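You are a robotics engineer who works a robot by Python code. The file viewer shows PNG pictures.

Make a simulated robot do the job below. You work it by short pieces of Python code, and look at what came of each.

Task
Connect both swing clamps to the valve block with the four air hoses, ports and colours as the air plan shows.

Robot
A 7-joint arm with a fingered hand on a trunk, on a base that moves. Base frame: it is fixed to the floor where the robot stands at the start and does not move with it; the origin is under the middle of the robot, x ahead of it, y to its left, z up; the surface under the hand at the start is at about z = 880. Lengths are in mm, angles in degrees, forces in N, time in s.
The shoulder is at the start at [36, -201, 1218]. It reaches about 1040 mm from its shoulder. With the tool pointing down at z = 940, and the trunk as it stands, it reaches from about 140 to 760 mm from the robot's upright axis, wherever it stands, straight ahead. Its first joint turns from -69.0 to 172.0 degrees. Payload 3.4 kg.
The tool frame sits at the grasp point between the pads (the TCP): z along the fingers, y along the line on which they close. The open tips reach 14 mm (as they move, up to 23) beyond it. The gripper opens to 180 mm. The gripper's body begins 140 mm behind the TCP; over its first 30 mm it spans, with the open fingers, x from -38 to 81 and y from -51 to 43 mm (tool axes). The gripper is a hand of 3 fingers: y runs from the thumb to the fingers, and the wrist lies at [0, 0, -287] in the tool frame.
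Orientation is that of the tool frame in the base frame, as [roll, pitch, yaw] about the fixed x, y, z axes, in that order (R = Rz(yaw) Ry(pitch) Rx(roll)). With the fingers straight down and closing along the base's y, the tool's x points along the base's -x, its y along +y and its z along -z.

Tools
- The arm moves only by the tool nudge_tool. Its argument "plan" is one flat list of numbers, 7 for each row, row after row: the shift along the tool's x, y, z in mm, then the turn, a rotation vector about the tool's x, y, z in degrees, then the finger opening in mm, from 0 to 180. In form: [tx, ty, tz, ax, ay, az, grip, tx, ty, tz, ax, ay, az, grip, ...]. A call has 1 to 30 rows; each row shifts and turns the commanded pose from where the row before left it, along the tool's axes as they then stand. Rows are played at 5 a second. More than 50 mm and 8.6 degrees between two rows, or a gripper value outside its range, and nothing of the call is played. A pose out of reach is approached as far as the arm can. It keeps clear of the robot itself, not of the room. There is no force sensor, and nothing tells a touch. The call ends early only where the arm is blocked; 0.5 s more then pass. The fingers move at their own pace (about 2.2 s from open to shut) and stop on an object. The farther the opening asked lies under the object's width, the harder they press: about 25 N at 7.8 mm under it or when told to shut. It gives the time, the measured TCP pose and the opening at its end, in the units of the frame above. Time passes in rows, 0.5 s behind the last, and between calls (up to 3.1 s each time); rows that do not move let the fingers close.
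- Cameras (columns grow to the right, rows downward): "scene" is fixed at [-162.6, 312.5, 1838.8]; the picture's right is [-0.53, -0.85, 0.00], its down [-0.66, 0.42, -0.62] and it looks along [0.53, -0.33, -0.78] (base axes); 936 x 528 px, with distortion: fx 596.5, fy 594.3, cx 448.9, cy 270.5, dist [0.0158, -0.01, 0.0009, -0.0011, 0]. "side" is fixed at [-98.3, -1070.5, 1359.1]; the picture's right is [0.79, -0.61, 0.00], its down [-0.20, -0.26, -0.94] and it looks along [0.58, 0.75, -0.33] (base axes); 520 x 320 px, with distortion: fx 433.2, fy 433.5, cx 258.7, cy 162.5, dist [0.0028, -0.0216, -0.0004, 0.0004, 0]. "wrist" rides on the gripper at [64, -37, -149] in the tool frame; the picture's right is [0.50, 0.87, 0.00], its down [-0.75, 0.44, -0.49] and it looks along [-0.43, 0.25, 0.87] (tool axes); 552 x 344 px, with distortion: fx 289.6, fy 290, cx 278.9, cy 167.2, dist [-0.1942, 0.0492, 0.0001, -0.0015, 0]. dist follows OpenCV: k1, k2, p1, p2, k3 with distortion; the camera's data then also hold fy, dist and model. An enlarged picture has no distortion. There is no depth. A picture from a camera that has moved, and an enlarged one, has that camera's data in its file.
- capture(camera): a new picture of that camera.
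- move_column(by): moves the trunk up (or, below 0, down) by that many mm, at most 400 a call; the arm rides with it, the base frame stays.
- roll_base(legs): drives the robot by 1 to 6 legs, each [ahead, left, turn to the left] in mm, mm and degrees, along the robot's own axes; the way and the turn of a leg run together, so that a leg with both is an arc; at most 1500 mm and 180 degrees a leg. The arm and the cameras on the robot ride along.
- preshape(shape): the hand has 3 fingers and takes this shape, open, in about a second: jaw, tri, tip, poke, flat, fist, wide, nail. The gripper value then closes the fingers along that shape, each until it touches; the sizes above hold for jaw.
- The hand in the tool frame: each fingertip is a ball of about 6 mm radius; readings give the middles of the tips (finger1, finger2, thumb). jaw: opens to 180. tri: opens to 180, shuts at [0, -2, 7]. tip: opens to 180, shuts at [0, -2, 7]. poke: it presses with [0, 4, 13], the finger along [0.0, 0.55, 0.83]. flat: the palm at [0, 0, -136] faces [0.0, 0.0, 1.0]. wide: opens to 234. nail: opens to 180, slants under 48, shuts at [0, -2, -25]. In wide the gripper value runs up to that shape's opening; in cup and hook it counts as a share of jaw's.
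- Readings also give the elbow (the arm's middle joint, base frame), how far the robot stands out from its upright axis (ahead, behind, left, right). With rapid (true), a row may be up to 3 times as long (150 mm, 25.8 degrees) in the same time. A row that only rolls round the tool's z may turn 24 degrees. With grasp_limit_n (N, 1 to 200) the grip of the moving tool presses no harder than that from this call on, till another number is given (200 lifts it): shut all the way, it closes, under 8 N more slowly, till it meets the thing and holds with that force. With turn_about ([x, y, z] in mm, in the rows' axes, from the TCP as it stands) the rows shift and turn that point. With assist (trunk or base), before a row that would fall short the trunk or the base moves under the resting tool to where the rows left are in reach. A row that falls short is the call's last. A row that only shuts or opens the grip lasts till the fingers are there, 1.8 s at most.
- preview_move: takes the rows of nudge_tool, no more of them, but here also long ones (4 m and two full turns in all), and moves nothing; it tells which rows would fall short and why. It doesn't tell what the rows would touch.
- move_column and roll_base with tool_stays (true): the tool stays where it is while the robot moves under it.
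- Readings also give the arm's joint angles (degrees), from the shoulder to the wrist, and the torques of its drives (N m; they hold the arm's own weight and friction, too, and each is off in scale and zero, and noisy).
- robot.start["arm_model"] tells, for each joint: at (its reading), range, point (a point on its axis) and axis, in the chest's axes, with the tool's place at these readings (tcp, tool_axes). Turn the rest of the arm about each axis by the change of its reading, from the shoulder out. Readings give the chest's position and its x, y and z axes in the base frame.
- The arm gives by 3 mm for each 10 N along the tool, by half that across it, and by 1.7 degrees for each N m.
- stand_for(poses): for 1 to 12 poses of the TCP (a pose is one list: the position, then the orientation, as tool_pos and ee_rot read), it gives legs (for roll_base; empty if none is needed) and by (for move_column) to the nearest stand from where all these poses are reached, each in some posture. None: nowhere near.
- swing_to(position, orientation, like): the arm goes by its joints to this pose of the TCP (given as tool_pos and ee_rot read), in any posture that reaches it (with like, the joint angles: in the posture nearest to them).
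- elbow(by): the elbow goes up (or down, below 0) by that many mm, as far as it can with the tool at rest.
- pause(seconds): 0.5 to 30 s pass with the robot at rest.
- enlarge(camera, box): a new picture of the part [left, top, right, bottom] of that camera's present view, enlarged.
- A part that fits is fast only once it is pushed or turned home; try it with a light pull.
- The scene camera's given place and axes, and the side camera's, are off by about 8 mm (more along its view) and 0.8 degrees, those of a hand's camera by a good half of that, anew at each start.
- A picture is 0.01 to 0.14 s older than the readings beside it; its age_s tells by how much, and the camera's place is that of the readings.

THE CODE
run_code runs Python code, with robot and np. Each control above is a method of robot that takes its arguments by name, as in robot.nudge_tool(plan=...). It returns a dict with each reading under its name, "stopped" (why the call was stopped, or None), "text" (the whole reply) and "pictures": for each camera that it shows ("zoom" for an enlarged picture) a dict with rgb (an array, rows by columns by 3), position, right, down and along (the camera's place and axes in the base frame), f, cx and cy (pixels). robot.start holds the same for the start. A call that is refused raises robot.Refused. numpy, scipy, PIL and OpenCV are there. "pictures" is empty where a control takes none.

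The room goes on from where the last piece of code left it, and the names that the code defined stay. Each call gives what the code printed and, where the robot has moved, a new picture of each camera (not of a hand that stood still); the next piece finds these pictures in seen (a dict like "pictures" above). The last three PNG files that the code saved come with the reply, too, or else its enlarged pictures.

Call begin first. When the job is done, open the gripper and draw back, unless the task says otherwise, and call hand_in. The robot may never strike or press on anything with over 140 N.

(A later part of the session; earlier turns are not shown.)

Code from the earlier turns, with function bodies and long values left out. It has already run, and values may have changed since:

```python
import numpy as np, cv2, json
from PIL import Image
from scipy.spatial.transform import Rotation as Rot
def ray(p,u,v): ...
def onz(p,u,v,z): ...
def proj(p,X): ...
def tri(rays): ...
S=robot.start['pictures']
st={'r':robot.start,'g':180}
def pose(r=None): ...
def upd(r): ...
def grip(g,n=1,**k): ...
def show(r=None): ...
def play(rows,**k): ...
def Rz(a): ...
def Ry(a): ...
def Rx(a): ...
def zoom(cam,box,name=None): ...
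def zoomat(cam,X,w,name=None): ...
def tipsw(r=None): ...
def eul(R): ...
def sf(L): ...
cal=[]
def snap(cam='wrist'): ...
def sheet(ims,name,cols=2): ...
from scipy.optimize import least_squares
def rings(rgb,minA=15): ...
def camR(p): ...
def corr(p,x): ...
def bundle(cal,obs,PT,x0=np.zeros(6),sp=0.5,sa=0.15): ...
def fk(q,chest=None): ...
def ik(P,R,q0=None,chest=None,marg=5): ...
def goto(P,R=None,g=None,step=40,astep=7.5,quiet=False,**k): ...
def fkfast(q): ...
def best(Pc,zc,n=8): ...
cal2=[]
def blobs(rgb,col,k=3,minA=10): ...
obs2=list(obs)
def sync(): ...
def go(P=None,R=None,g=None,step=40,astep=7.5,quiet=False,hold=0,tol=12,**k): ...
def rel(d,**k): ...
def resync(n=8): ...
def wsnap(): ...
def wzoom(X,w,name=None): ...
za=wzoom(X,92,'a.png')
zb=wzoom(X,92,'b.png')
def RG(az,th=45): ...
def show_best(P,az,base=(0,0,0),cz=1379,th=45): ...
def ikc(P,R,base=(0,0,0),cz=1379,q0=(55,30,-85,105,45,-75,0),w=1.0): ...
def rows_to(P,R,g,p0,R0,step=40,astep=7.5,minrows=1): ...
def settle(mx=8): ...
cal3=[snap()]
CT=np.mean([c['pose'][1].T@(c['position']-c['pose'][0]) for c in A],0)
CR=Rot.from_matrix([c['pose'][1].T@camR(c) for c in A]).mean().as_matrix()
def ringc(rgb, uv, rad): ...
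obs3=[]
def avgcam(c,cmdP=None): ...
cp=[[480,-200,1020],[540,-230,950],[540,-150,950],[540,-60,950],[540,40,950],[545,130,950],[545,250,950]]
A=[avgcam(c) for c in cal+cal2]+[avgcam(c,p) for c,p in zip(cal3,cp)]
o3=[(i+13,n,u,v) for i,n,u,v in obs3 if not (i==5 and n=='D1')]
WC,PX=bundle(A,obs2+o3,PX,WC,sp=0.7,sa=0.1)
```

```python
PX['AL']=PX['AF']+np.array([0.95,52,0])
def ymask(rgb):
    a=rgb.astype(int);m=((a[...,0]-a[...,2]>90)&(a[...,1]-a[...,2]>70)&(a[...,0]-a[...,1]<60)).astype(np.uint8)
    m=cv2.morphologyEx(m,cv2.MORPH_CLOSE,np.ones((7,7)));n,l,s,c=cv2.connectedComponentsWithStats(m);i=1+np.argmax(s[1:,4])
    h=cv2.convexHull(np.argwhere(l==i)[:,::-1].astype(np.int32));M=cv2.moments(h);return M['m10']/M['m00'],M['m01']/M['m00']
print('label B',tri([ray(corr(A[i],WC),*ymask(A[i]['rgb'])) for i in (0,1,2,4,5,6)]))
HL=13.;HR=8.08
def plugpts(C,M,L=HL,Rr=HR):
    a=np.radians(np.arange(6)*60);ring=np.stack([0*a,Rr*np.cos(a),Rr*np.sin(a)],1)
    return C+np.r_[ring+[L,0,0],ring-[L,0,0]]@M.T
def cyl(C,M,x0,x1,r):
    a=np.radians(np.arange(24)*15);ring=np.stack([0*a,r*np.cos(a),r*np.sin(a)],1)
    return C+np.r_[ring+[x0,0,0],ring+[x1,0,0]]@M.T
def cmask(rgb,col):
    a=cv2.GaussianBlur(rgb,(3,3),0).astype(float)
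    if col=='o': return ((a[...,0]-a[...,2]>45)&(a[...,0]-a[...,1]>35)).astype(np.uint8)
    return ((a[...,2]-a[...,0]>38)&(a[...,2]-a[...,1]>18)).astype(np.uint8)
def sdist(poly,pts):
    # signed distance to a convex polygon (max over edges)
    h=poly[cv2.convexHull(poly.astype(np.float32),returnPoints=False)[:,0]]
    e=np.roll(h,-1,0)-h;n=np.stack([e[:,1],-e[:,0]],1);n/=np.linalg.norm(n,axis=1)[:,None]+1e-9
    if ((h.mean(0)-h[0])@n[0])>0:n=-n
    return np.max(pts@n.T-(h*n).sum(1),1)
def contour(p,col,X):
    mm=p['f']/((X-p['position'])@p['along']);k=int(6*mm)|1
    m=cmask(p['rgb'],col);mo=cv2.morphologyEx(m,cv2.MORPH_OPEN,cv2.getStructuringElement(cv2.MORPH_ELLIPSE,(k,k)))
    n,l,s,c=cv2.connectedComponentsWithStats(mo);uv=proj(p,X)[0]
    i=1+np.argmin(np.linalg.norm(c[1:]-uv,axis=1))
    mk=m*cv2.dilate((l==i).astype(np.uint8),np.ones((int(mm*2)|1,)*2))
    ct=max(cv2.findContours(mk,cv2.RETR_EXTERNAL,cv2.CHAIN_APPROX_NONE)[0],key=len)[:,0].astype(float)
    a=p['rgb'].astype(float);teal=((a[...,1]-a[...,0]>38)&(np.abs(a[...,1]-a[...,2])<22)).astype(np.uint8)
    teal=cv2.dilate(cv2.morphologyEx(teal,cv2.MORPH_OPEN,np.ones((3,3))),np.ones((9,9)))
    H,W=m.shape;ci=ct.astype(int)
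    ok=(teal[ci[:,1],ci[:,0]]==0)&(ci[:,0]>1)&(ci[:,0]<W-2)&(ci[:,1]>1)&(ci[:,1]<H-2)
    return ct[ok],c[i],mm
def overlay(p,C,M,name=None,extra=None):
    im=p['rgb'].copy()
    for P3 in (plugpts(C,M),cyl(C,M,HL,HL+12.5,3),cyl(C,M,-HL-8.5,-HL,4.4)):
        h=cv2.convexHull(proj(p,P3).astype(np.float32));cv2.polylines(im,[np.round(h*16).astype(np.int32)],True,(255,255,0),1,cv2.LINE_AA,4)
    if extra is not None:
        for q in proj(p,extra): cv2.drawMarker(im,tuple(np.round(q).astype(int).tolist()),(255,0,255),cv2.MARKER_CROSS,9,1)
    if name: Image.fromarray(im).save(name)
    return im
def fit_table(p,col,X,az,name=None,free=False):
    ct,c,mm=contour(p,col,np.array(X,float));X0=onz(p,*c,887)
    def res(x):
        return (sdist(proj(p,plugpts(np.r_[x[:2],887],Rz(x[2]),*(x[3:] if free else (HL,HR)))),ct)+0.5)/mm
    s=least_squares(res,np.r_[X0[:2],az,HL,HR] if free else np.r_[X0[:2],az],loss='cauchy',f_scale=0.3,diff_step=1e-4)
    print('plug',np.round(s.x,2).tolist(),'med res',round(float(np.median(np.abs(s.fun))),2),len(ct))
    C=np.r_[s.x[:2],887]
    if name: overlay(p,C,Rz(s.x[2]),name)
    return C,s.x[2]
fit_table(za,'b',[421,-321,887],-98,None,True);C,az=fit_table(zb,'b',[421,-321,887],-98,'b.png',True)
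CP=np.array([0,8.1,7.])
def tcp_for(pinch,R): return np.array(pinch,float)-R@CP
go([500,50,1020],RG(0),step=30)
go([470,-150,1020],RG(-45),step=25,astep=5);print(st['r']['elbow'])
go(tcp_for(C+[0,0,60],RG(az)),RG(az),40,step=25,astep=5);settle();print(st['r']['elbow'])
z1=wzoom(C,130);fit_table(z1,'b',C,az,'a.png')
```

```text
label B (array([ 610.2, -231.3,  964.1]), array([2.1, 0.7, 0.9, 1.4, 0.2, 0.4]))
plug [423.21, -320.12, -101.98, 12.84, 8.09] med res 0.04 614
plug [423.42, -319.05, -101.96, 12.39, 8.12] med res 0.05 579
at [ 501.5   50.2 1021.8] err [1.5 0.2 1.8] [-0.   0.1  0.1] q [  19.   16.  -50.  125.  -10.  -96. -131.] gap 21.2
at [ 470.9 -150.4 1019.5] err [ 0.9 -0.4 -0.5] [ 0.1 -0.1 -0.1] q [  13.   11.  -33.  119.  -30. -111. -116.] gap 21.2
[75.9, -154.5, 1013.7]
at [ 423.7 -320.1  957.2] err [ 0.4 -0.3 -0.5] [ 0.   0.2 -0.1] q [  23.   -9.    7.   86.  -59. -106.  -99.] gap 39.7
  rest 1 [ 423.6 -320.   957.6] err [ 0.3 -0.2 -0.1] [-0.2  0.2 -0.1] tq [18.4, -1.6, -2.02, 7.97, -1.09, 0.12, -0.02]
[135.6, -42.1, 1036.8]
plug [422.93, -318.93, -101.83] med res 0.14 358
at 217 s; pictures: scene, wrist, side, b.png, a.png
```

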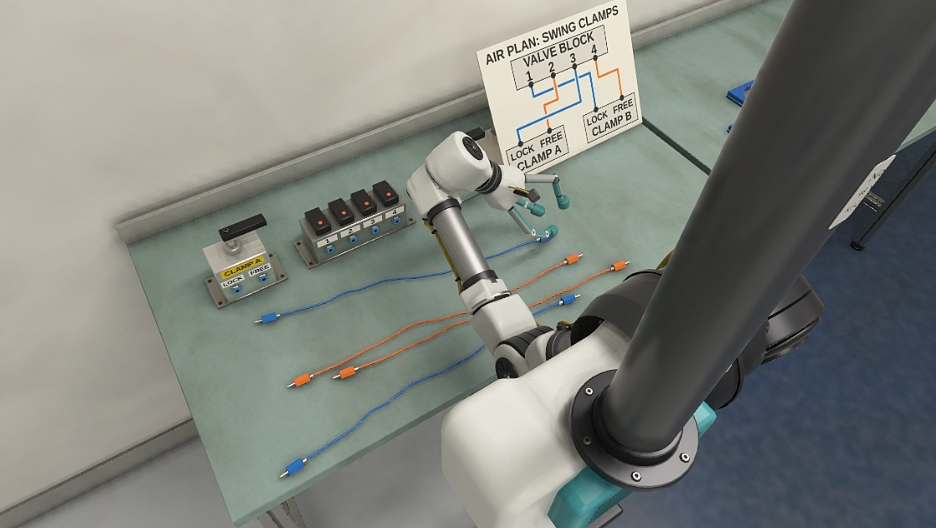

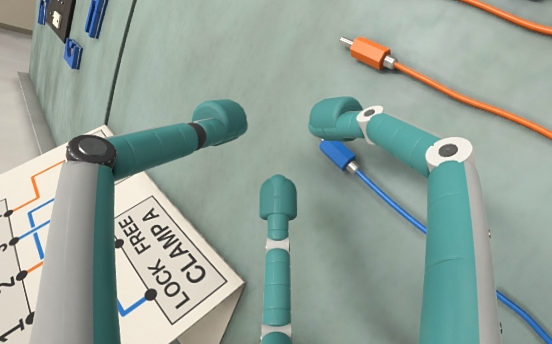

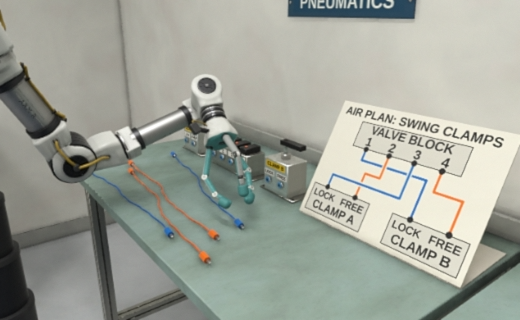

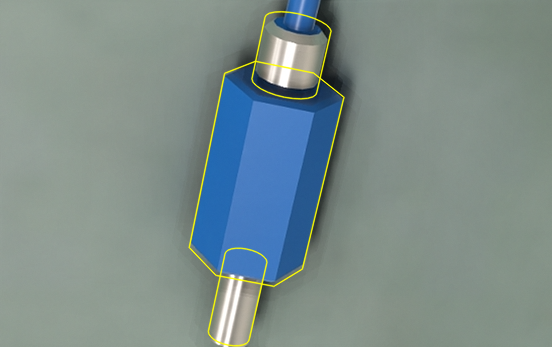

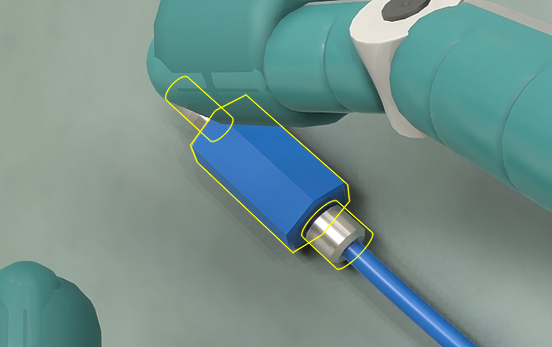

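```python
HL=12.6
C=np.array([423.1,-319.4,887]);az=-101.9
def fdir(az): return np.array([np.cos(np.radians(az)),np.sin(np.radians(az)),0])
pin=C-2*fdir(az)
go(tcp_for(pin+[0,0,16],RG(az)),RG(az),28,step=12);settle();print(st['r']['elbow'],tipsw())
z1=wzoom(C,130);fit_table(z1,'b',C,az);overlay(z1,C,Rz(az),'a.png',tipsw())
go(tcp_for(pin+[0,0,1.0],RG(az)),step=5);settle();print(st['r']['elbow'],tipsw())
z1=wzoom(C,130);overlay(z1,C,Rz(az),'b.png',tipsw())
zoomat('side',C,87,'c.png');
```

```text
at [ 422.9 -318.   912.8] err [-0.5  0.2 -0.9] [-0.2  0.1 -0.2] q [  20.   -9.    7.   82.  -57. -102.  -94.] gap 28.3
  rest 1 [ 422.8 -317.9  912.8] err [-0.6  0.3 -0.9] [-0.2  0.2 -0.2] tq [18.09, -1.63, -1.9, 8.2, -1.11, 0.08, -0.02]
[125.9, -42.6, 1032.6] [[ 406.  -312.7  900.6]
 [ 439.1 -319.5  900.4]
 [ 418.6 -336.8  922.6]]
plug [422.44, -317.43, -102.21] med res 0.06 359
at [ 424.4 -318.2  899.3] err [1.  0.  0.6] [-0.2  0.2 -0.2] q [  20.   -9.    7.   80.  -57. -101.  -92.] gap 28.2
  rest 4 [ 424.1 -316.8  899.4] err [0.7 1.4 0.7] [-0.2  0.1 -0.2] tq [15.76, -2.22, -1.29, 7.0, -0.26, 0.02, 0.03]
[120.4, -42.9, 1029.5] [[ 407.2 -310.8  887.5]
 [ 441.2 -318.9  887.7]
 [ 419.9 -335.7  909.2]]
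at 231 s; pictures: scene, wrist, side, a.png, b.png, c.png
```

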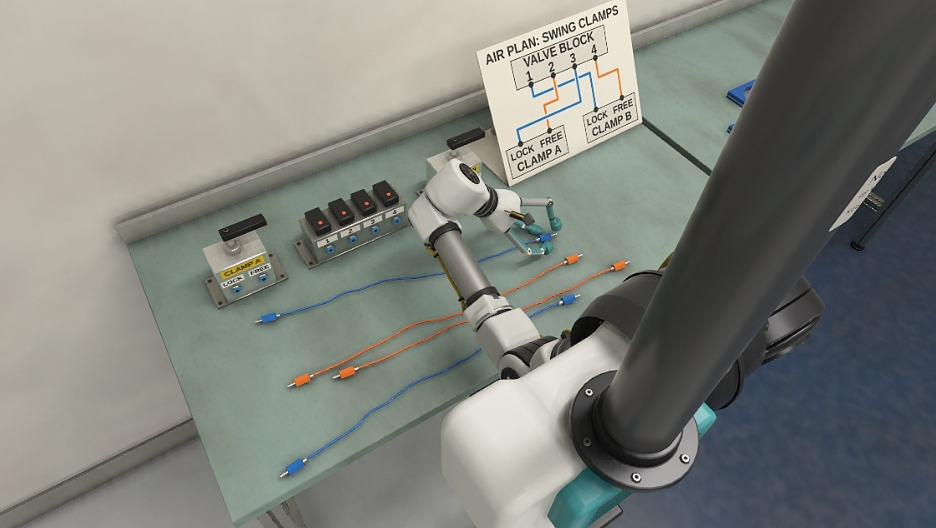

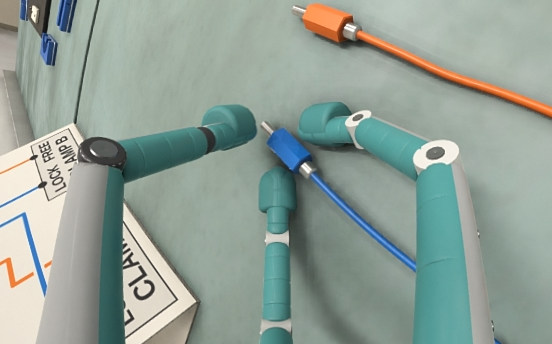

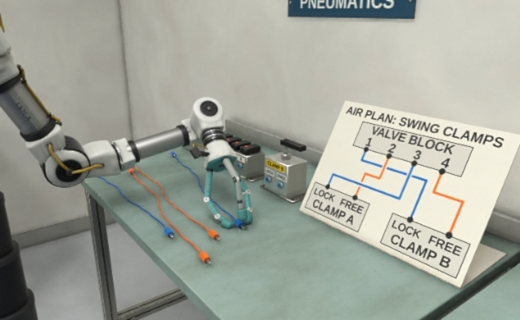

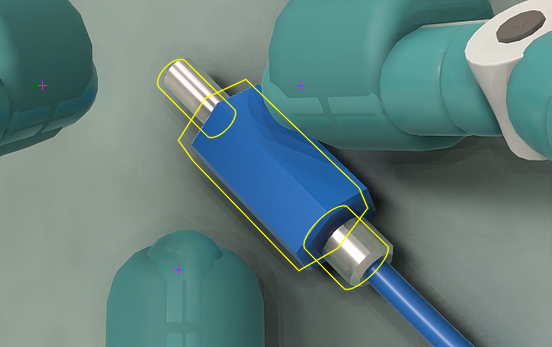

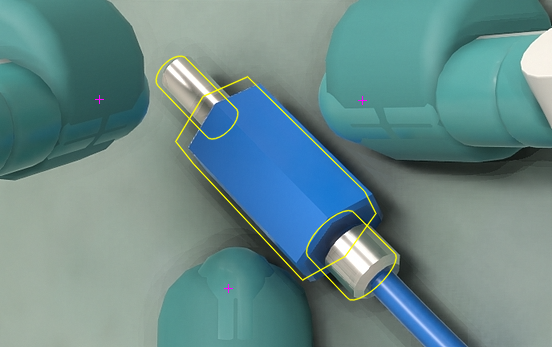

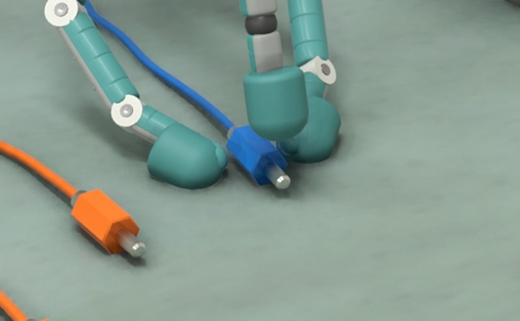

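```python
for g in [22,17,13]:
    r=go(g=g,hold=3,quiet=True);print(g,r['finger_gap'],r['fingertips'],r['joint torques'])
settle()
z1=wzoom(C,130);overlay(z1,C,Rz(az),'b.png',tipsw())
zoomat('side',C,87,'c.png');
```

```text
22 21.8 [[16.5, 9.5, 7.5], [-16.7, 8.6, 7.4], [0.3, -17.3, 7.5]] [16.79, -2.58, -1.54, 7.23, -0.48, 0.03, -0.01]
17 17.4 [[14.3, 8.2, 8.4], [-13.8, 8.6, 8.2], [-0.7, -15.1, 6.9]] [17.12, -2.68, -1.82, 7.93, -0.72, 0.04, -0.04]
13 12.8 [[13.2, 7.2, 7.8], [-13.4, 7.7, 8.2], [0.0, -13.0, 6.9]] [16.52, -2.28, -1.52, 7.22, -0.4, 0.11, -0.01]
  rest 1 [ 423.  -317.4  899.1] err [-0.4  0.8  0.4] [-0.2  0.2 -0.2] tq [17.11, -1.73, -1.77, 7.8, -0.69, 0.25, 0.01]
at 239 s; pictures: scene, wrist, side, b.png, c.png
```

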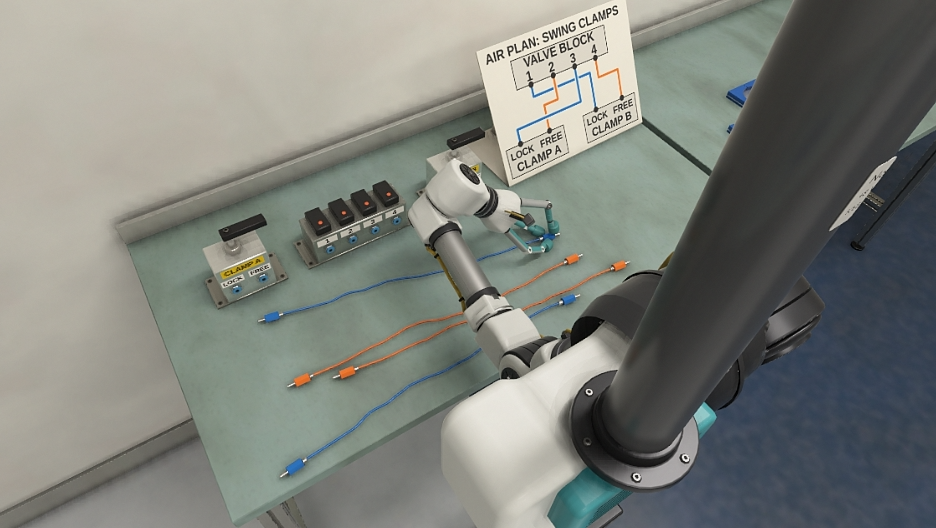

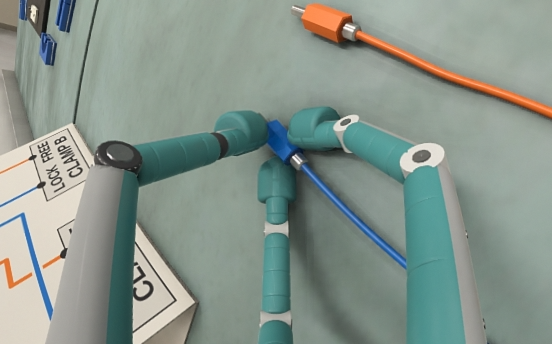

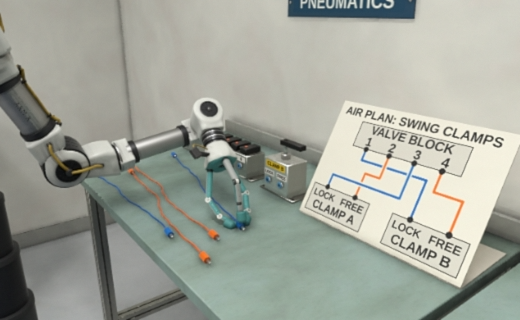

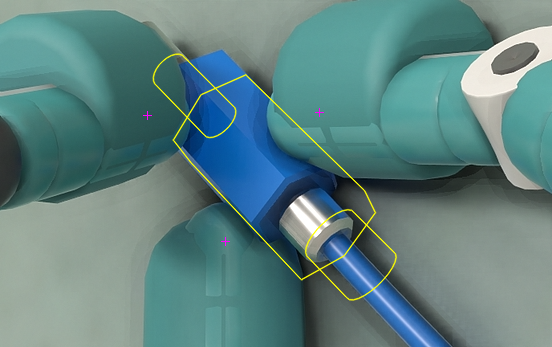

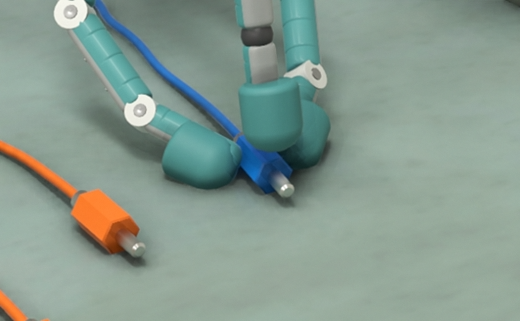

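```python
rel([0,0,25],step=5);settle();show()
C2=C+[0,0,25]+6*fdir(az)
z1=wzoom(C2,130,'b.png')
zs=zoomat('side',C2,87,'c.png');zc=zoomat('scene',C2,156,'a.png')
```

```text
at [ 422.2 -315.   924.8] err [-1.2  3.2  1.1] [-0.2  0.2 -0.2] q [  21.   -9.    7.   83.  -58. -103.  -95.] gap 13.4
  rest 1 [ 422.1 -315.   924.6] err [-1.3  3.2  0.9] [-0.2  0.2 -0.2] tq [18.14, -1.67, -1.88, 8.27, -1.18, 0.09, 0.0]
t 243.6 pos [422.1, -315.0, 924.6] rot [-134.8, -0.2, 167.9] gap 13.2 tips [[11.0, 6.6, 6.8], [-11.8, 5.8, 7.5], [0.0, -13.0, 6.9]] q [20.8, -9.0, 6.8, 83.1, -57.6, -103.3, -94.8]
at 244 s; pictures: scene, wrist, side, b.png, c.png, a.png
```

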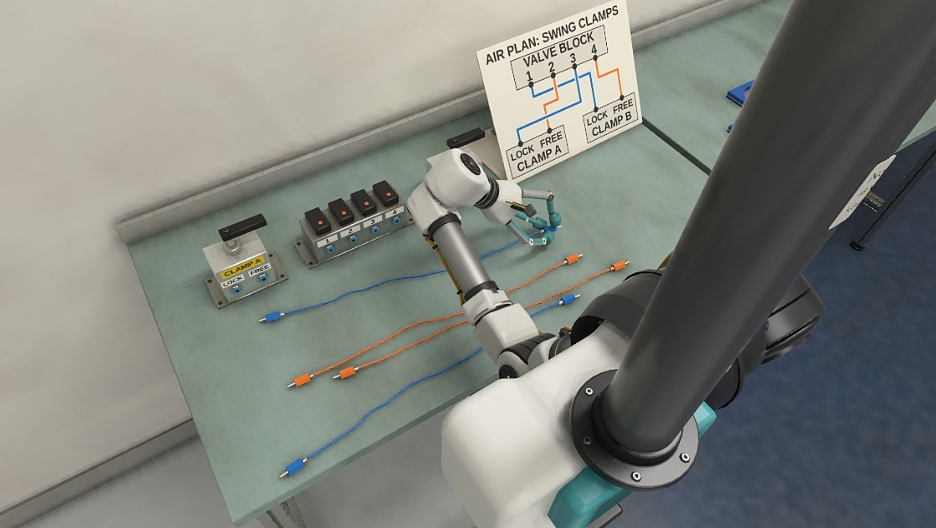

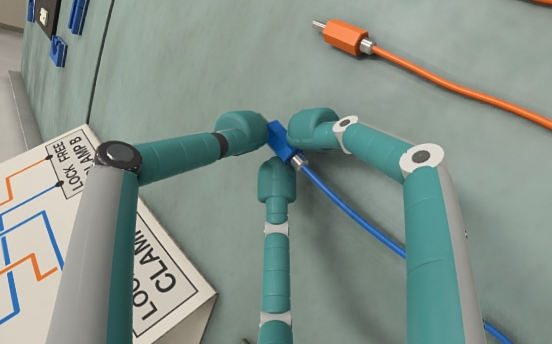

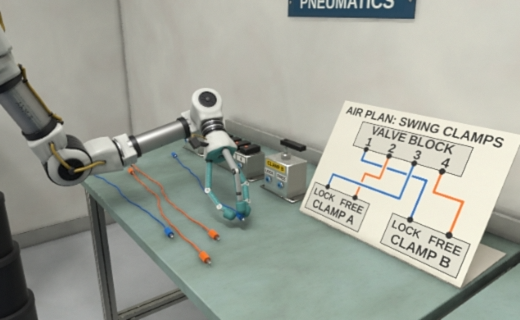

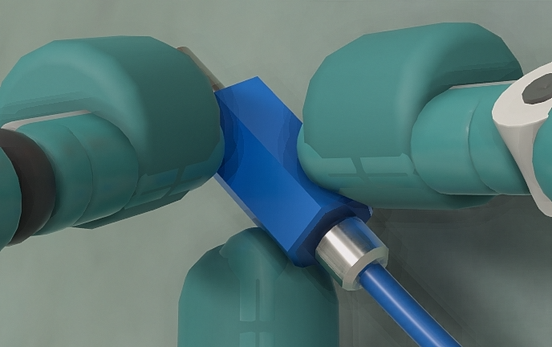

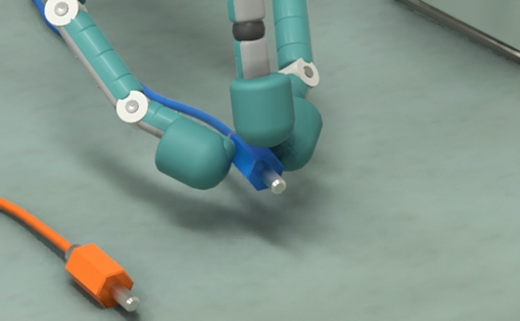

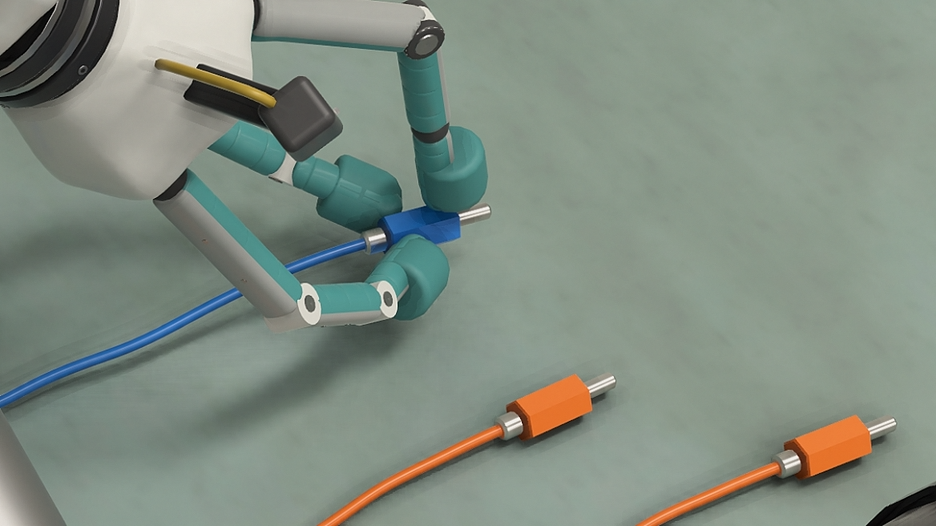

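```python
cs=[corr(c,WC) for c in A]
KP=dict(PX)
KP['b1R']=np.array([423.1,-319.4,887])
def plug_tri(col,guess,views):
    out=[]
    for i in views:
        c=cs[i];uv=proj(c,guess)[0]
        if (guess-c['position'])@c['along']<50: continue
        bs=[b for b in blobs(c['rgb'],col,5,30) if np.hypot(b[0]-uv[0],b[1]-uv[1])<22]
        if bs: out.append(onz(c,*min(bs,key=lambda b:np.hypot(b[0]-uv[0],b[1]-uv[1]))[:2],887))
    return np.array(out)
for n,col,g in [('b1L','b',[535,255,887]),('o1L','o',[390,250,887]),('o2L','o',[360,178,887]),('b2L','b',[250,320,887]),('o1R','o',[347,-328,887]),('o2R','o',[283,-395,887]),('b2R','b',[272,-255,887])]:
    o=plug_tri(col,np.array(g,float),range(len(cs)));print(n,len(o),np.median(o,0) if len(o) else None,o.std(0) if len(o) else None)
    if len(o): KP[n]=np.median(o,0)
def fixcal(p,pts):
    def res(x):
        c=corr(p,x);return np.r_[np.concatenate([(proj(c,KP[n])[0]-uv)/0.7 for n,uv in pts.items()]),x[:3]/10,x[3:]/0.8]
    s=least_squares(res,np.zeros(6),loss='soft_l1');print(np.round(s.x,2).tolist(),{n:(s.fun[2*i:2*i+2]*.7).round(1).tolist() for i,n in enumerate(pts)});return s.x
def near(bs,uv): return np.array(min(bs,key=lambda b:np.hypot(b[0]-uv[0],b[1]-uv[1]))[:2])
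im=S['scene']['rgb'];bo=blobs(im,'o',4,10);bb=blobs(im,'b',4,10);bd=blobs(im,'o',1,4)
pts={n:near(bo,uv) for n,uv in dict(o1L=(302,380),o1R=(573,259),o2L=(347,373),o2R=(620,266)).items()}
pts.update({n:near(bb,uv) for n,uv in dict(b1L=(268,319),b1R=(546,238),b2L=(295,467),b2R=(568,300)).items()})
pts.update({n:near(bd,uv) for n,uv in dict(D1=(320,222),D2=(344,213),D3=(367,203),D4=(389,194)).items()})
rs=rings(im,8)
pts.update({n:near(rs,uv) for n,uv in dict(AL=(237,290),AF=(264,278),V1=(331,250),V2=(354,240),V3=(376,230),V4=(397,221),BL=(454,196),BF=(473,188)).items()})
pts={n:v for n,v in pts.items() if n in KP}
SC=fixcal(S['scene'],pts)
zs2=zoom('side',[225,135,312,200],'a.png')
```

```text
b1L 10 [544.4 252.4 887. ] [1.  2.3 0. ]
o1L 6 [390.3 251.8 887. ] [0.8 3.1 0. ]
o2L 5 [360.9 177.7 887. ] [0.9 1.4 0. ]
b2L 1 [251.2 325.9 887. ] [0. 0. 0.]
o1R 4 [ 348.6 -332.2  887. ] [1.5 3.3 0. ]
o2R 1 [ 284.7 -400.9  887. ] [0. 0. 0.]
b2R 3 [ 270.2 -262.8  887. ] [0.3 1.3 0. ]
[-20.37, 5.21, 3.31, -0.23, 1.87, -0.04] {'o1L': [-1.3, -0.5], 'o1R': [-2.0, -0.6], 'o2L': [-0.6, -0.5], 'o2R': [-3.2, -0.8], 'b1L': [-3.2, 0.0], 'b1R': [-2.7, 0.8], 'b2L': [-0.3, 1.9], 'b2R': [0.5, -0.4], 'D1': [0.6, 0.1], 'D2': [0.7, 0.1], 'D3': [0.6, 0.3], 'D4': [0.4, 0.5], 'AL': [0.2, -0.2], 'AF': [0.3, 0.5], 'V1': [0.2, 0.9], 'V2': [-21.9, 10.2], 'V3': [0.1, 0.8], 'V4': [21.5, -8.3], 'BL': [77.9, -32.6], 'BF': [97.8, -41.2]}
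at 244 s; pictures: a.png
```

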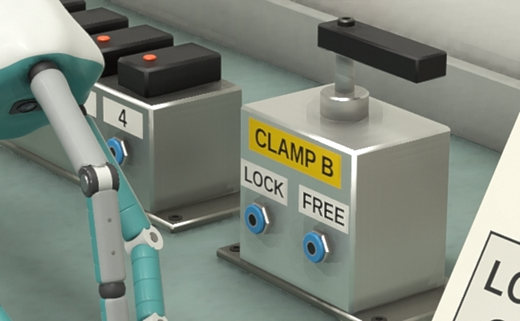

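```python
def fixcal2(obs):
    def res(x):
        return np.r_[np.concatenate([(proj(corr(p,x),KP[n])[0]-uv)/p['f']*1200/w for p,n,uv,w in obs]),x[:3]/10,x[3:]/0.8]
    s=least_squares(res,np.zeros(6),loss='soft_l1');print(np.round(s.x,2).tolist(),{o[1]:(s.fun[2*i:2*i+2]*o[3]).round(1).tolist() for i,o in enumerate(obs)});return s.x
im=S['scene']['rgb'];bo=blobs(im,'o',5,10);bb=blobs(im,'b',5,10)
ob=[(S['scene'],n,near(bo,uv),2) for n,uv in dict(o1L=(302,380),o1R=(573,259),o2L=(347,373),o2R=(620,266)).items()]
ob+=[(S['scene'],n,near(bb,uv),2) for n,uv in dict(b1L=(268,319),b1R=(546,238),b2L=(295,467),b2R=(568,300)).items()]
ob+=[(S['scene'],n,pts[n],1) for n in ('D1','D2','D3','D4')]
# ports from the first enlarged picture (box 190,110,510,320)
zz=zoom('scene',[190,110,510,320])
ob+=[(zz,n,np.array(uv),0.7) for n,uv in dict(AL=(187,452),AF=(253,423),V1=(419,350),V2=(475,325),V3=(530,301),V4=(584,277),BL=(725,216),BF=(777,194)).items()]
SC=fixcal2(ob)
rs=rings(zs2['rgb'],40);print(rs)
ob=[(zs2,'BL',near(rs,(253,219)),0.5),(zs2,'BF',near(rs,(311,247)),0.5)]
bd=blobs(zs2['rgb'],'o',1,10)
ob+=[(zs2,'D4',near(bd,(150,57)),0.7),(zs2,'D3',near(bd,(103,38)),0.7)]
im=S['side']['rgb'];bo=blobs(im,'o',5,10);bb=blobs(im,'b',5,10)
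ob+=[(S['side'],'b1R',near(bb,(238,223)),2),(S['side'],'b2R',near(bb,(168,232)),2),(S['side'],'o1R',near(bo,(212,234)),2),(S['side'],'o2R',near(bo,(204,256)),2),(S['side'],'b1L',np.array([174,155]),3),(S['side'],'b2L',np.array([82,166]),3)]
SD=fixcal2(ob)
zsC=corr(zs,SD);zcC=corr(zc,SC)
print(tri([ray(zsC,278,185),ray(zcC,489,211)]))
```

```text
[6.55, 1.58, 5.47, -0.48, 0.56, 0.28] {'o1L': [-2.0, 1.3], 'o1R': [0.1, -2.2], 'o2L': [-0.4, 1.1], 'o2R': [-1.4, -2.6], 'b1L': [-3.7, 2.7], 'b1R': [-1.1, 0.1], 'b2L': [-1.4, 4.9], 'b2R': [4.4, -0.6], 'D1': [0.8, 0.5], 'D2': [1.0, 0.1], 'D3': [1.0, 0.1], 'D4': [0.8, -0.0], 'AL': [0.6, -1.0], 'AF': [-0.0, -0.7], 'V1': [-0.6, 0.0], 'V2': [0.1, 0.2], 'V3': [0.0, 0.2], 'V4': [-0.4, 0.7], 'BL': [0.1, -0.2], 'BF': [-1.3, -0.3]}
[(np.float64(112.71814092953524), np.float64(150.24737631184408), np.int32(180)), (np.float64(251.90889957907396), np.float64(219.53968731208658), np.int32(315)), (np.float64(310.76467559217303), np.float64(247.85298661174048), np.int32(351))]
[8.84, 16.08, -0.17, 0.67, -0.23, -0.35] {'BL': [-0.2, -0.2], 'BF': [-0.3, -0.3], 'D4': [0.5, 0.2], 'D3': [0.9, 0.4], 'b1R': [-0.3, 2.6], 'b2R': [-1.5, 3.0], 'o1R': [3.0, 1.4], 'o2R': [2.3, -0.4], 'b1L': [-2.0, -2.0], 'b2L': [-3.4, -3.0]}
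(array([ 415.5, -353.6,  909. ]), array([1.3, 1.3]))
at 244 s; pictures: 259_zoom.png
```

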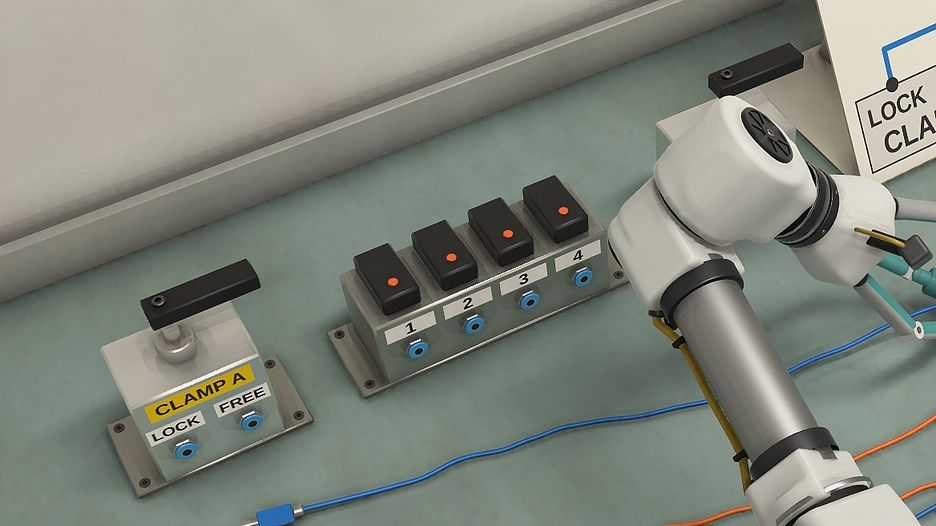

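```python
AZ=-1.05
def fit_hand(views,col,C0,ypr0,pts=(),verbose=True,fixroll=False):
    cts=[contour(p,col,C0) for p in views]
    def M(x): return Rz(x[3])@Ry(x[4])@Rx(x[5])
    def res(x):
        out=[]
        for i,(p,(ct,_,mm)) in enumerate(zip(views,cts)):
            off=x[6+2*(i-1):8+2*(i-1)]*mm if i else 0
            out.append((sdist(proj(p,plugpts(x[:3],M(x),HL))+off,ct)+0.5)/mm*(1 if i==0 else 0.7))
        for i,s,uv in pts:
            mm=cts[i][2];off=x[6+2*(i-1):8+2*(i-1)]*mm if i else 0
            out.append(np.repeat((proj(views[i],x[:3]+M(x)[:,0]*s)[0]+off-uv)/mm,30))
        out.append(x[6:]*0.3)
        return np.concatenate(out)
    bs=None
    for roll in ([ypr0[2]] if fixroll else [0,15,30,45]):
        s=least_squares(res,np.r_[C0,ypr0[:2],roll,np.zeros(2*len(views)-2)],loss='cauchy',f_scale=0.25,x_scale=np.r_[1,1,1,3,3,6,np.ones(2*len(views)-2)])
        if bs is None or s.cost<bs.cost: bs=s
    x=bs.x
    if verbose: print('fit',np.round(x,1).tolist(),'med',round(float(np.median(np.abs(bs.fun))),2))
    return x[:3],M(x),x
Ch,Mh,x=fit_hand([z1,zcC,zsC],'b',np.array([420,-325,911.]),[-102,5,30],pts=[(1,25.3,(489,211)),(2,25.3,(278,185)),(0,-21,(362,271))])
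p,R=pose();print('in tool',R.T@(Ch-p),R.T@Mh[:,0]*100)
sheet([overlay(z1,Ch,Mh),overlay(zcC,Ch,Mh)[50:397,150:702],overlay(zsC,Ch,Mh)],'b.png')
go(tcp_for([450,-290,945],RG(-80)),RG(-80),step=15,astep=4)
go(tcp_for([490,-240,945],RG(-40)),RG(-40),step=15,astep=4);print(st['r']['elbow'])
go(tcp_for([530,-204,925],RG(AZ)),RG(AZ),step=15,astep=4);settle();print(st['r']['elbow']);show()
```

```text
fit [424.4, -333.2, 901.9, -110.7, -10.3, 67.5, -1.4, -0.1, -0.8, -4.2] med 0.2
in tool [-6.1  3.9 28.2] [ 14.8 -81.2  56.4]
at [ 450.2 -291.5  954.8] err [ 0.1 -0.7 -0.9] [ 0.1  0.  -0.3] q [  15.   -8.   -0.   97.  -53.  -98. -112.] gap 12.9
at [ 492.2 -240.9  956. ] err [ 1.6 -0.4  0.3] [-0.   0.3  0.1] q [   3.   -2.   -7.  114.  -32.  -84. -140.] gap 12.5
[15.4, -82.8, 996.6]
at [ 530.3 -203.1  935.8] err [-0.5  0.9  0.1] [ 0.2  0.1 -0. ] q [  -1.   30.  -15.  119.    9.  -67. -151.] gap 13.5
  rest 1 [ 530.3 -203.   935.9] err [-0.5  1.   0.2] [0.2 0.1 0.1] tq [10.31, 7.86, 4.87, 8.05, -1.01, 0.54, -0.02]
[-12.6, -278.7, 1037.9]
t 256.4 pos [530.3, -203.0, 935.9] rot [-135.1, 0.2, -91.0] gap 13.0 tips [[10.7, 6.2, 7.1], [-11.1, 6.0, 6.5], [0.0, -13.0, 6.9]] q [-0.9, 29.6, -14.7, 118.9, 8.7, -67.2, -151.1]
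at 256 s; pictures: scene, wrist, side, b.png
```

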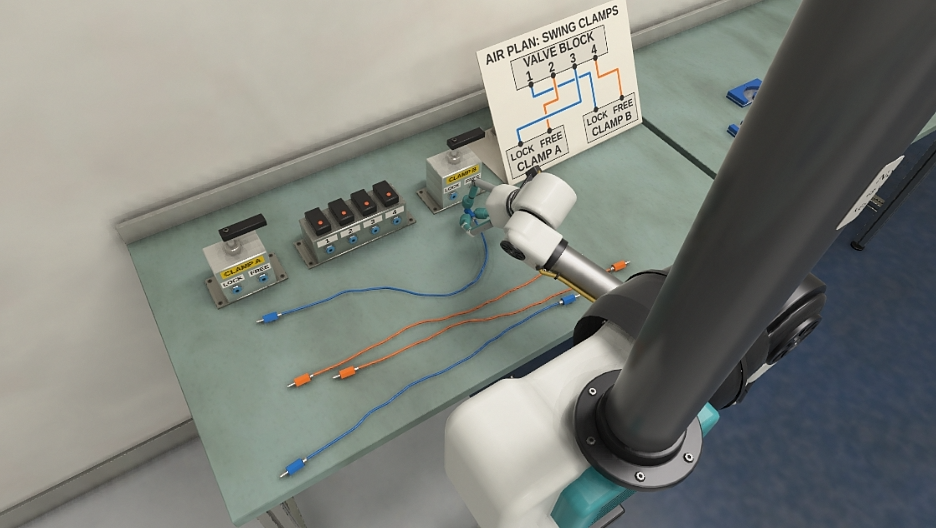

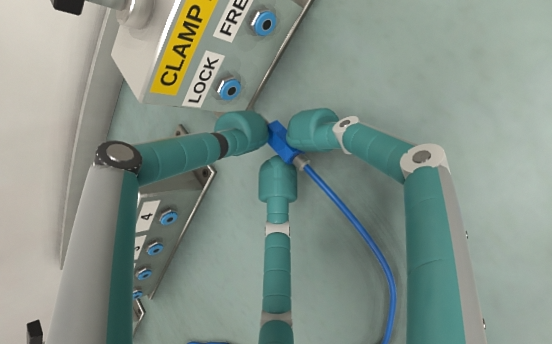

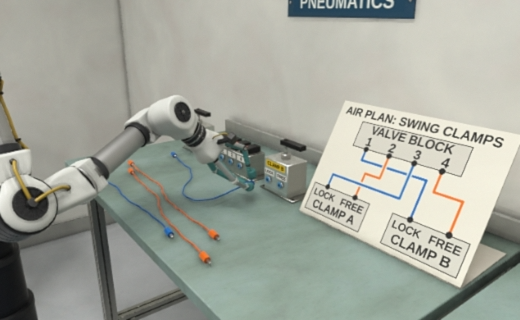

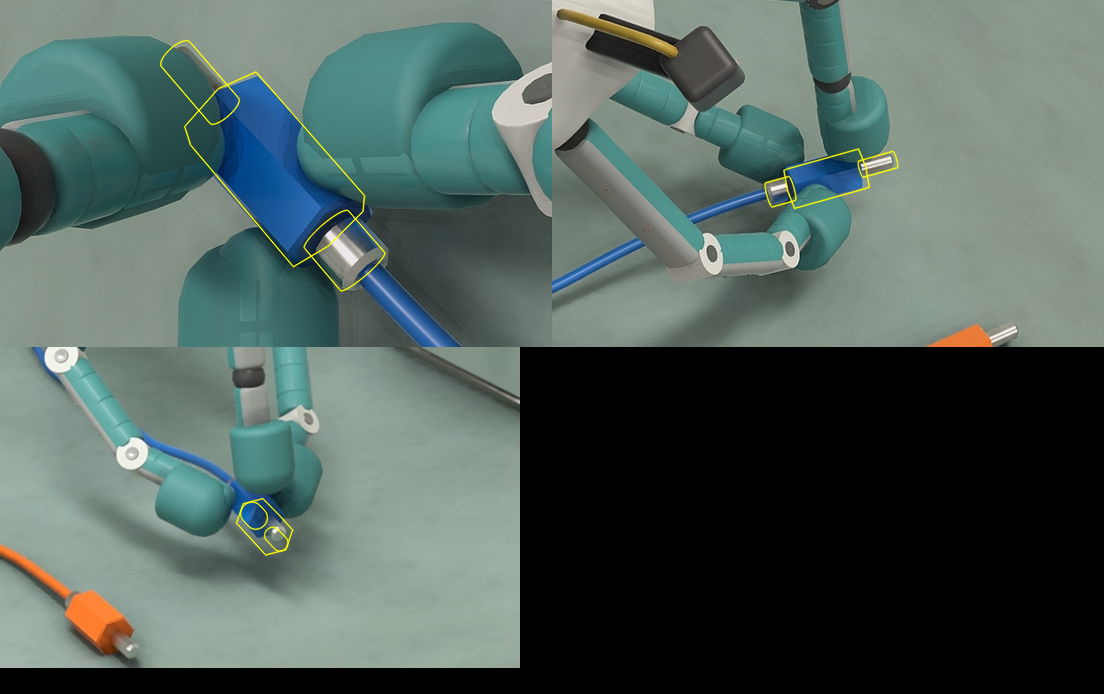

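```python
def views(X,w=92):
    a=wzoom(X,w);b=corr(zoomat('scene',X,156),SC);c=corr(zoomat('side',X,87),SD);return [a,b,c]
def up(im,k=2): return cv2.resize(im,None,fx=k,fy=k,interpolation=cv2.INTER_CUBIC)
def save(im,n): Image.fromarray(im).save(n)
V=views(np.array([540,-204,923.]))
save(up(V[0]['rgb']),'a.png');save(V[1]['rgb'],'b.png');save(up(V[2]['rgb']),'c.png')
```

```text
at 256 s; pictures: a.png, b.png, c.png
```

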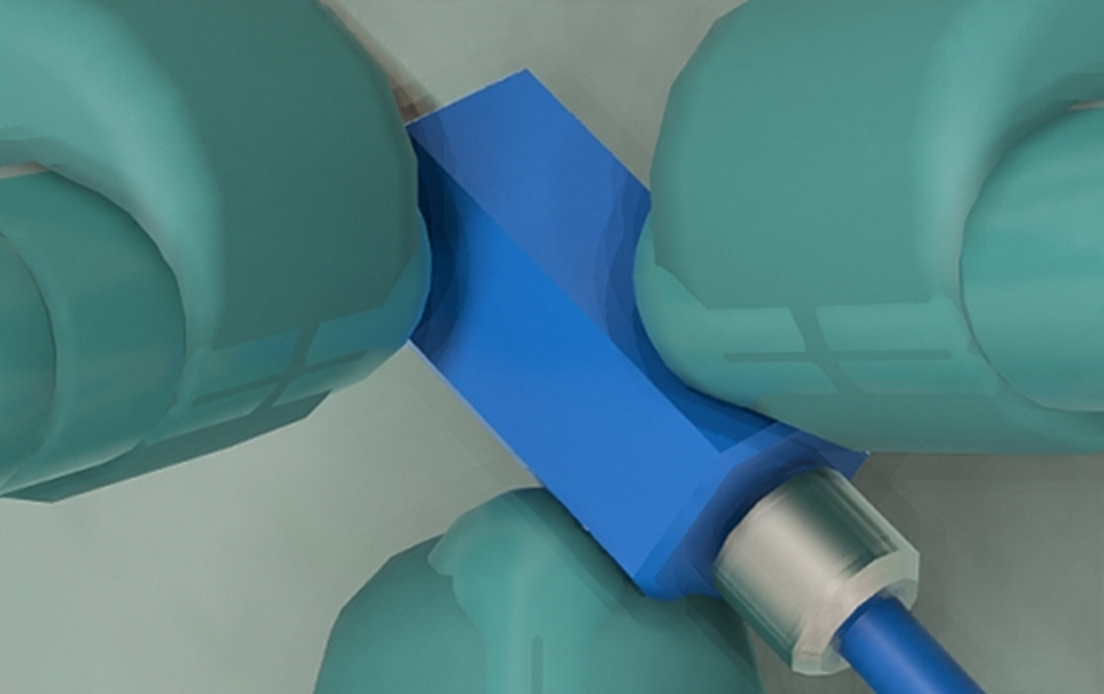

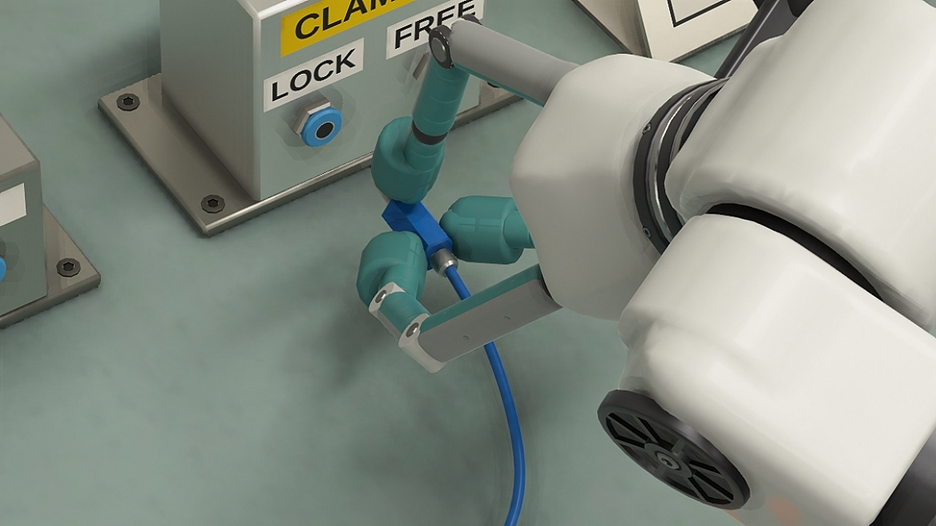

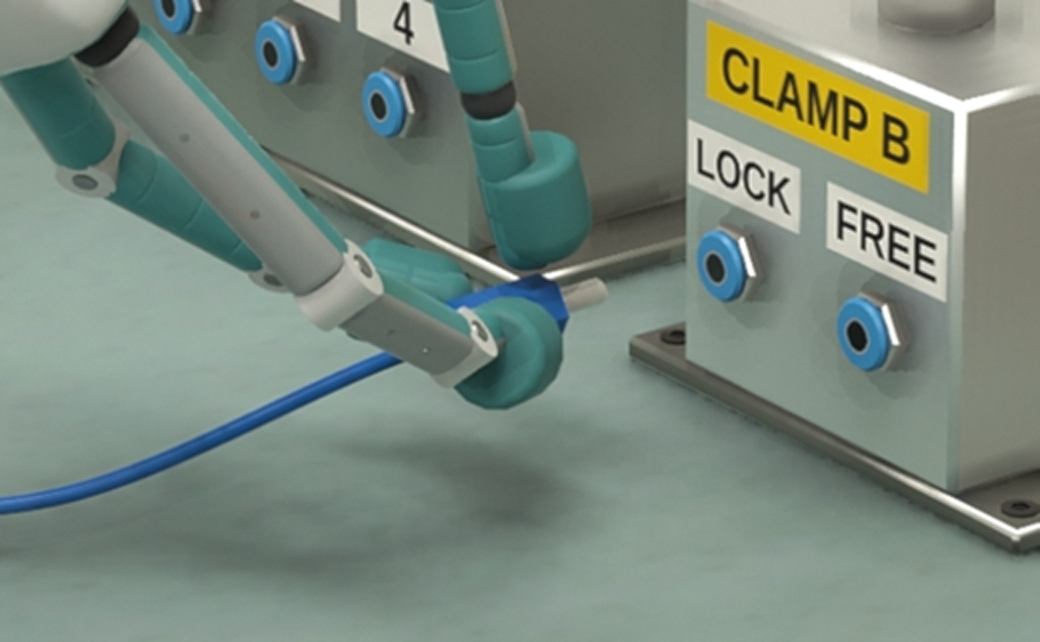

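```python
from scipy.ndimage import map_coordinates
DIM=dict(Lc=12.0,HR=8.08,tip=25.2,fr=4.4,f0=-14.2,f1=-19.8)
def inside(Q,D):
    x,y,z=Q[...,0],Q[...,1],Q[...,2];r=np.hypot(y,z)
    a=np.radians([30,90,150]);h=np.max(np.abs(y[...,None]*np.cos(a)+z[...,None]*np.sin(a)),-1)
    return ((np.abs(x)<D['Lc']+0.6)&(h<D['HR']*0.866-0.05)&(r<D['HR']-0.1-np.clip(np.abs(x)-D['Lc'],0,9)*1.5))|((x>0)&(x<D['tip'])&(r<2.8))|((x<0)&(x>D['f1']-1)&(r<D['fr']-0.2))|((x<0)&(x>-45)&(r<2))
def model_edges(cam,D):
    P=[];T=[];K=[]
    a=np.radians(np.arange(7)*60);cn=np.stack([0*a,np.cos(a),np.sin(a)],1)*D['HR'];ex=np.array([1.,0,0])
    for i in range(6):
        for s in np.linspace(-0.92,0.92,16): P.append(cn[i]+ex*s*D['Lc']);T.append(ex);K.append(0)
        for sg in (-1,1):
            for t in np.linspace(.15,.85,6): P.append(cn[i]*(1-t)+cn[i+1]*t+ex*sg*D['Lc']);T.append((cn[i+1]-cn[i])/D['HR']);K.append(1)
    n=np.cross(cam,ex);n/=np.linalg.norm(n)
    for sg in (-1,1):
        for s in np.linspace(14,D['tip']-1.2,12): P.append(ex*s+sg*n*3);T.append(ex);K.append(2)
        for s in np.linspace(D['f0']-.5,D['f1']+.5,6): P.append(ex*s+sg*n*D['fr']);T.append(ex);K.append(3)
    m=np.cross(ex,n);m*=-np.sign(m@cam)*np.sign(-cam[0]+1e-9)*-1 if False else 1
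    if m@cam<0:m=-m
    if cam[0]>0:m=-m
    for b in np.radians([-30,-15,0,15,30]):
        P.append(ex*D['tip']+2.4*(m*np.cos(b)+n*np.sin(b)));T.append(n*np.cos(b)-m*np.sin(b));K.append(4)
    return np.array(P),np.array(T),np.array(K)
def tealmask(rgb):
    a=cv2.GaussianBlur(rgb,(5,5),0).astype(float)+1
    return cv2.morphologyEx(((a[...,1]/a[...,0]>1.36)&(a[...,2]/a[...,1]<1.17)&(a[...,2]/a[...,1]>0.8)).astype(np.uint8),cv2.MORPH_OPEN,np.ones((3,3),np.uint8))
def Mof(x): return Rz(x[3])@Ry(x[4])@Rx(x[5])
def edgefit(V,x0,rads=(1.5,1.0,0.7,0.5,0.4),D=DIM,offs=None,prior=(3,3,3,8,8,15),soff=1.5,verbose=True):
    x=np.r_[x0[:6],np.zeros(2*len(V)-2) if offs is None else offs].astype(float);xi=x.copy()
    G=[cv2.GaussianBlur(p['rgb'].astype(np.float32),(0,0),0.9) for p in V];TM=[cv2.dilate(tealmask(p['rgb']),np.ones((5,5),np.uint8)) for p in V]
    for rad in rads:
        data=[]
        for i,p in enumerate(V):
            M=Mof(x);cam=M.T@(p['position']-x[:3]);mm=p['f']/((x[:3]-p['position'])@p['along'])
            P,T,K=model_edges(cam,D);d=cam-P;d/=np.linalg.norm(d,axis=1)[:,None]
            vis=~inside(P[:,None]+d[:,None]*np.arange(0.6,40,0.6)[None,:,None],D).any(1)
            P,T,K=P[vis],T[vis],K[vis];off=x[4+2*i:6+2*i]*mm if i else 0
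            uv=proj(p,x[:3]+P@M.T);t=proj(p,x[:3]+(P+0.1*T)@M.T)-uv;uv=uv+off;t/=np.linalg.norm(t,axis=1)[:,None];nn=np.stack([-t[:,1],t[:,0]],1)
            ss=np.arange(-rad*mm-1,rad*mm+1.01,0.25);H,W=TM[i].shape
            g=0
            for tt in (-1.5,0,1.5):
                Q=uv[:,None]+nn[:,None]*ss[None,:,None]+t[:,None]*tt
                g=g+np.stack([map_coordinates(G[i][...,c],[Q[...,1],Q[...,0]],order=1,mode='nearest') for c in range(3)],-1)/3
            gr=np.linalg.norm(g[:,4:]-g[:,:-4],axis=2);sm=ss[2:-2];j=np.argmax(gr*np.exp(-0.5*(sm/(rad*mm))**2),1)
            E=uv+nn*sm[j][:,None];Ei=np.round(E).astype(int);ok=(Ei[:,0]>2)&(Ei[:,0]<W-3)&(Ei[:,1]>2)&(Ei[:,1]<H-3)
            Ei=np.clip(Ei,0,[W-1,H-1]);Ui=np.clip(np.round(uv).astype(int),0,[W-1,H-1])
            ok&=(TM[i][Ei[:,1],Ei[:,0]]==0)&(TM[i][Ui[:,1],Ui[:,0]]==0)&(gr[np.arange(len(j)),j]>4)&(j>0)&(j<len(sm)-1)
            data.append((P[ok],nn[ok],E[ok],mm,K[ok]))
        def res(x):
            M=Mof(x);out=[]
            for i,(P,nn,E,mm,K) in enumerate(data):
                if len(P)==0: continue
                off=x[4+2*i:6+2*i]*mm if i else 0
                out.append(((proj(V[i],x[:3]+P@M.T)+off-E)*nn).sum(1)/mm/(0.15 if i==0 else 0.25))
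            return np.concatenate(out)
        def full(x):
            r=res(x);sc=max(1,rad*2);return np.r_[np.sign(r)*sc*np.sqrt(np.log1p((r/sc)**2)),(x[:6]-xi[:6])/prior*2,x[6:]/soff*2]
        s=least_squares(full,x);x=s.x
    if verbose: print('fit',np.round(x,1).tolist(),'n',[len(d[0]) for d in data],'med',round(float(np.median(np.abs(res(x)))),2))
    return x,data
def draw(V,x,data=None,D=DIM,size=(520,340)):
    ims=[]
    for i,p in enumerate(V):
        M=Mof(x);mm=p['f']/((x[:3]-p['position'])@p['along']);off=x[4+2*i:6+2*i]*mm if i and len(x)>6 else 0
        k=8/mm;c=proj(p,x[:3])[0]+off;Aff=np.array([[k,0,size[0]/2-k*c[0]],[0,k,size[1]/2-k*c[1]]])
        im=cv2.warpAffine(p['rgb'],Aff,size,flags=cv2.INTER_CUBIC)
        cam=M.T@(p['position']-x[:3]);P,T,K=model_edges(cam,D);d=cam-P;d/=np.linalg.norm(d,axis=1)[:,None]
        vis=~inside(P[:,None]+d[:,None]*np.arange(0.6,40,0.6)[None,:,None],D).any(1)
        for q in (proj(p,x[:3]+P[vis]@M.T)+off)*k+Aff[:,2]: cv2.circle(im,tuple(np.round(q*16).astype(int).tolist()),20,(255,255,0),-1,cv2.LINE_AA,4)
        ims.append(im)
    return ims
xa,da=edgefit([za,zb],[423.2,-320,887,-102,0,0])
p,R=pose();x0=np.r_[p+R@CP+5*fdir(AZ),AZ,0,30]
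print(x0)
sheet(draw([za,zb],xa)+draw(V,x0),'a.png')
```

```text
fit [423.6, -319.9, 887.7, -101.6, -1.6, 0.4, -0.1, -1.3] n [121, 130] med 0.33
[ 534.5 -203.   925.2   -1.1    0.    30. ]
at 256 s; pictures: a.png
```

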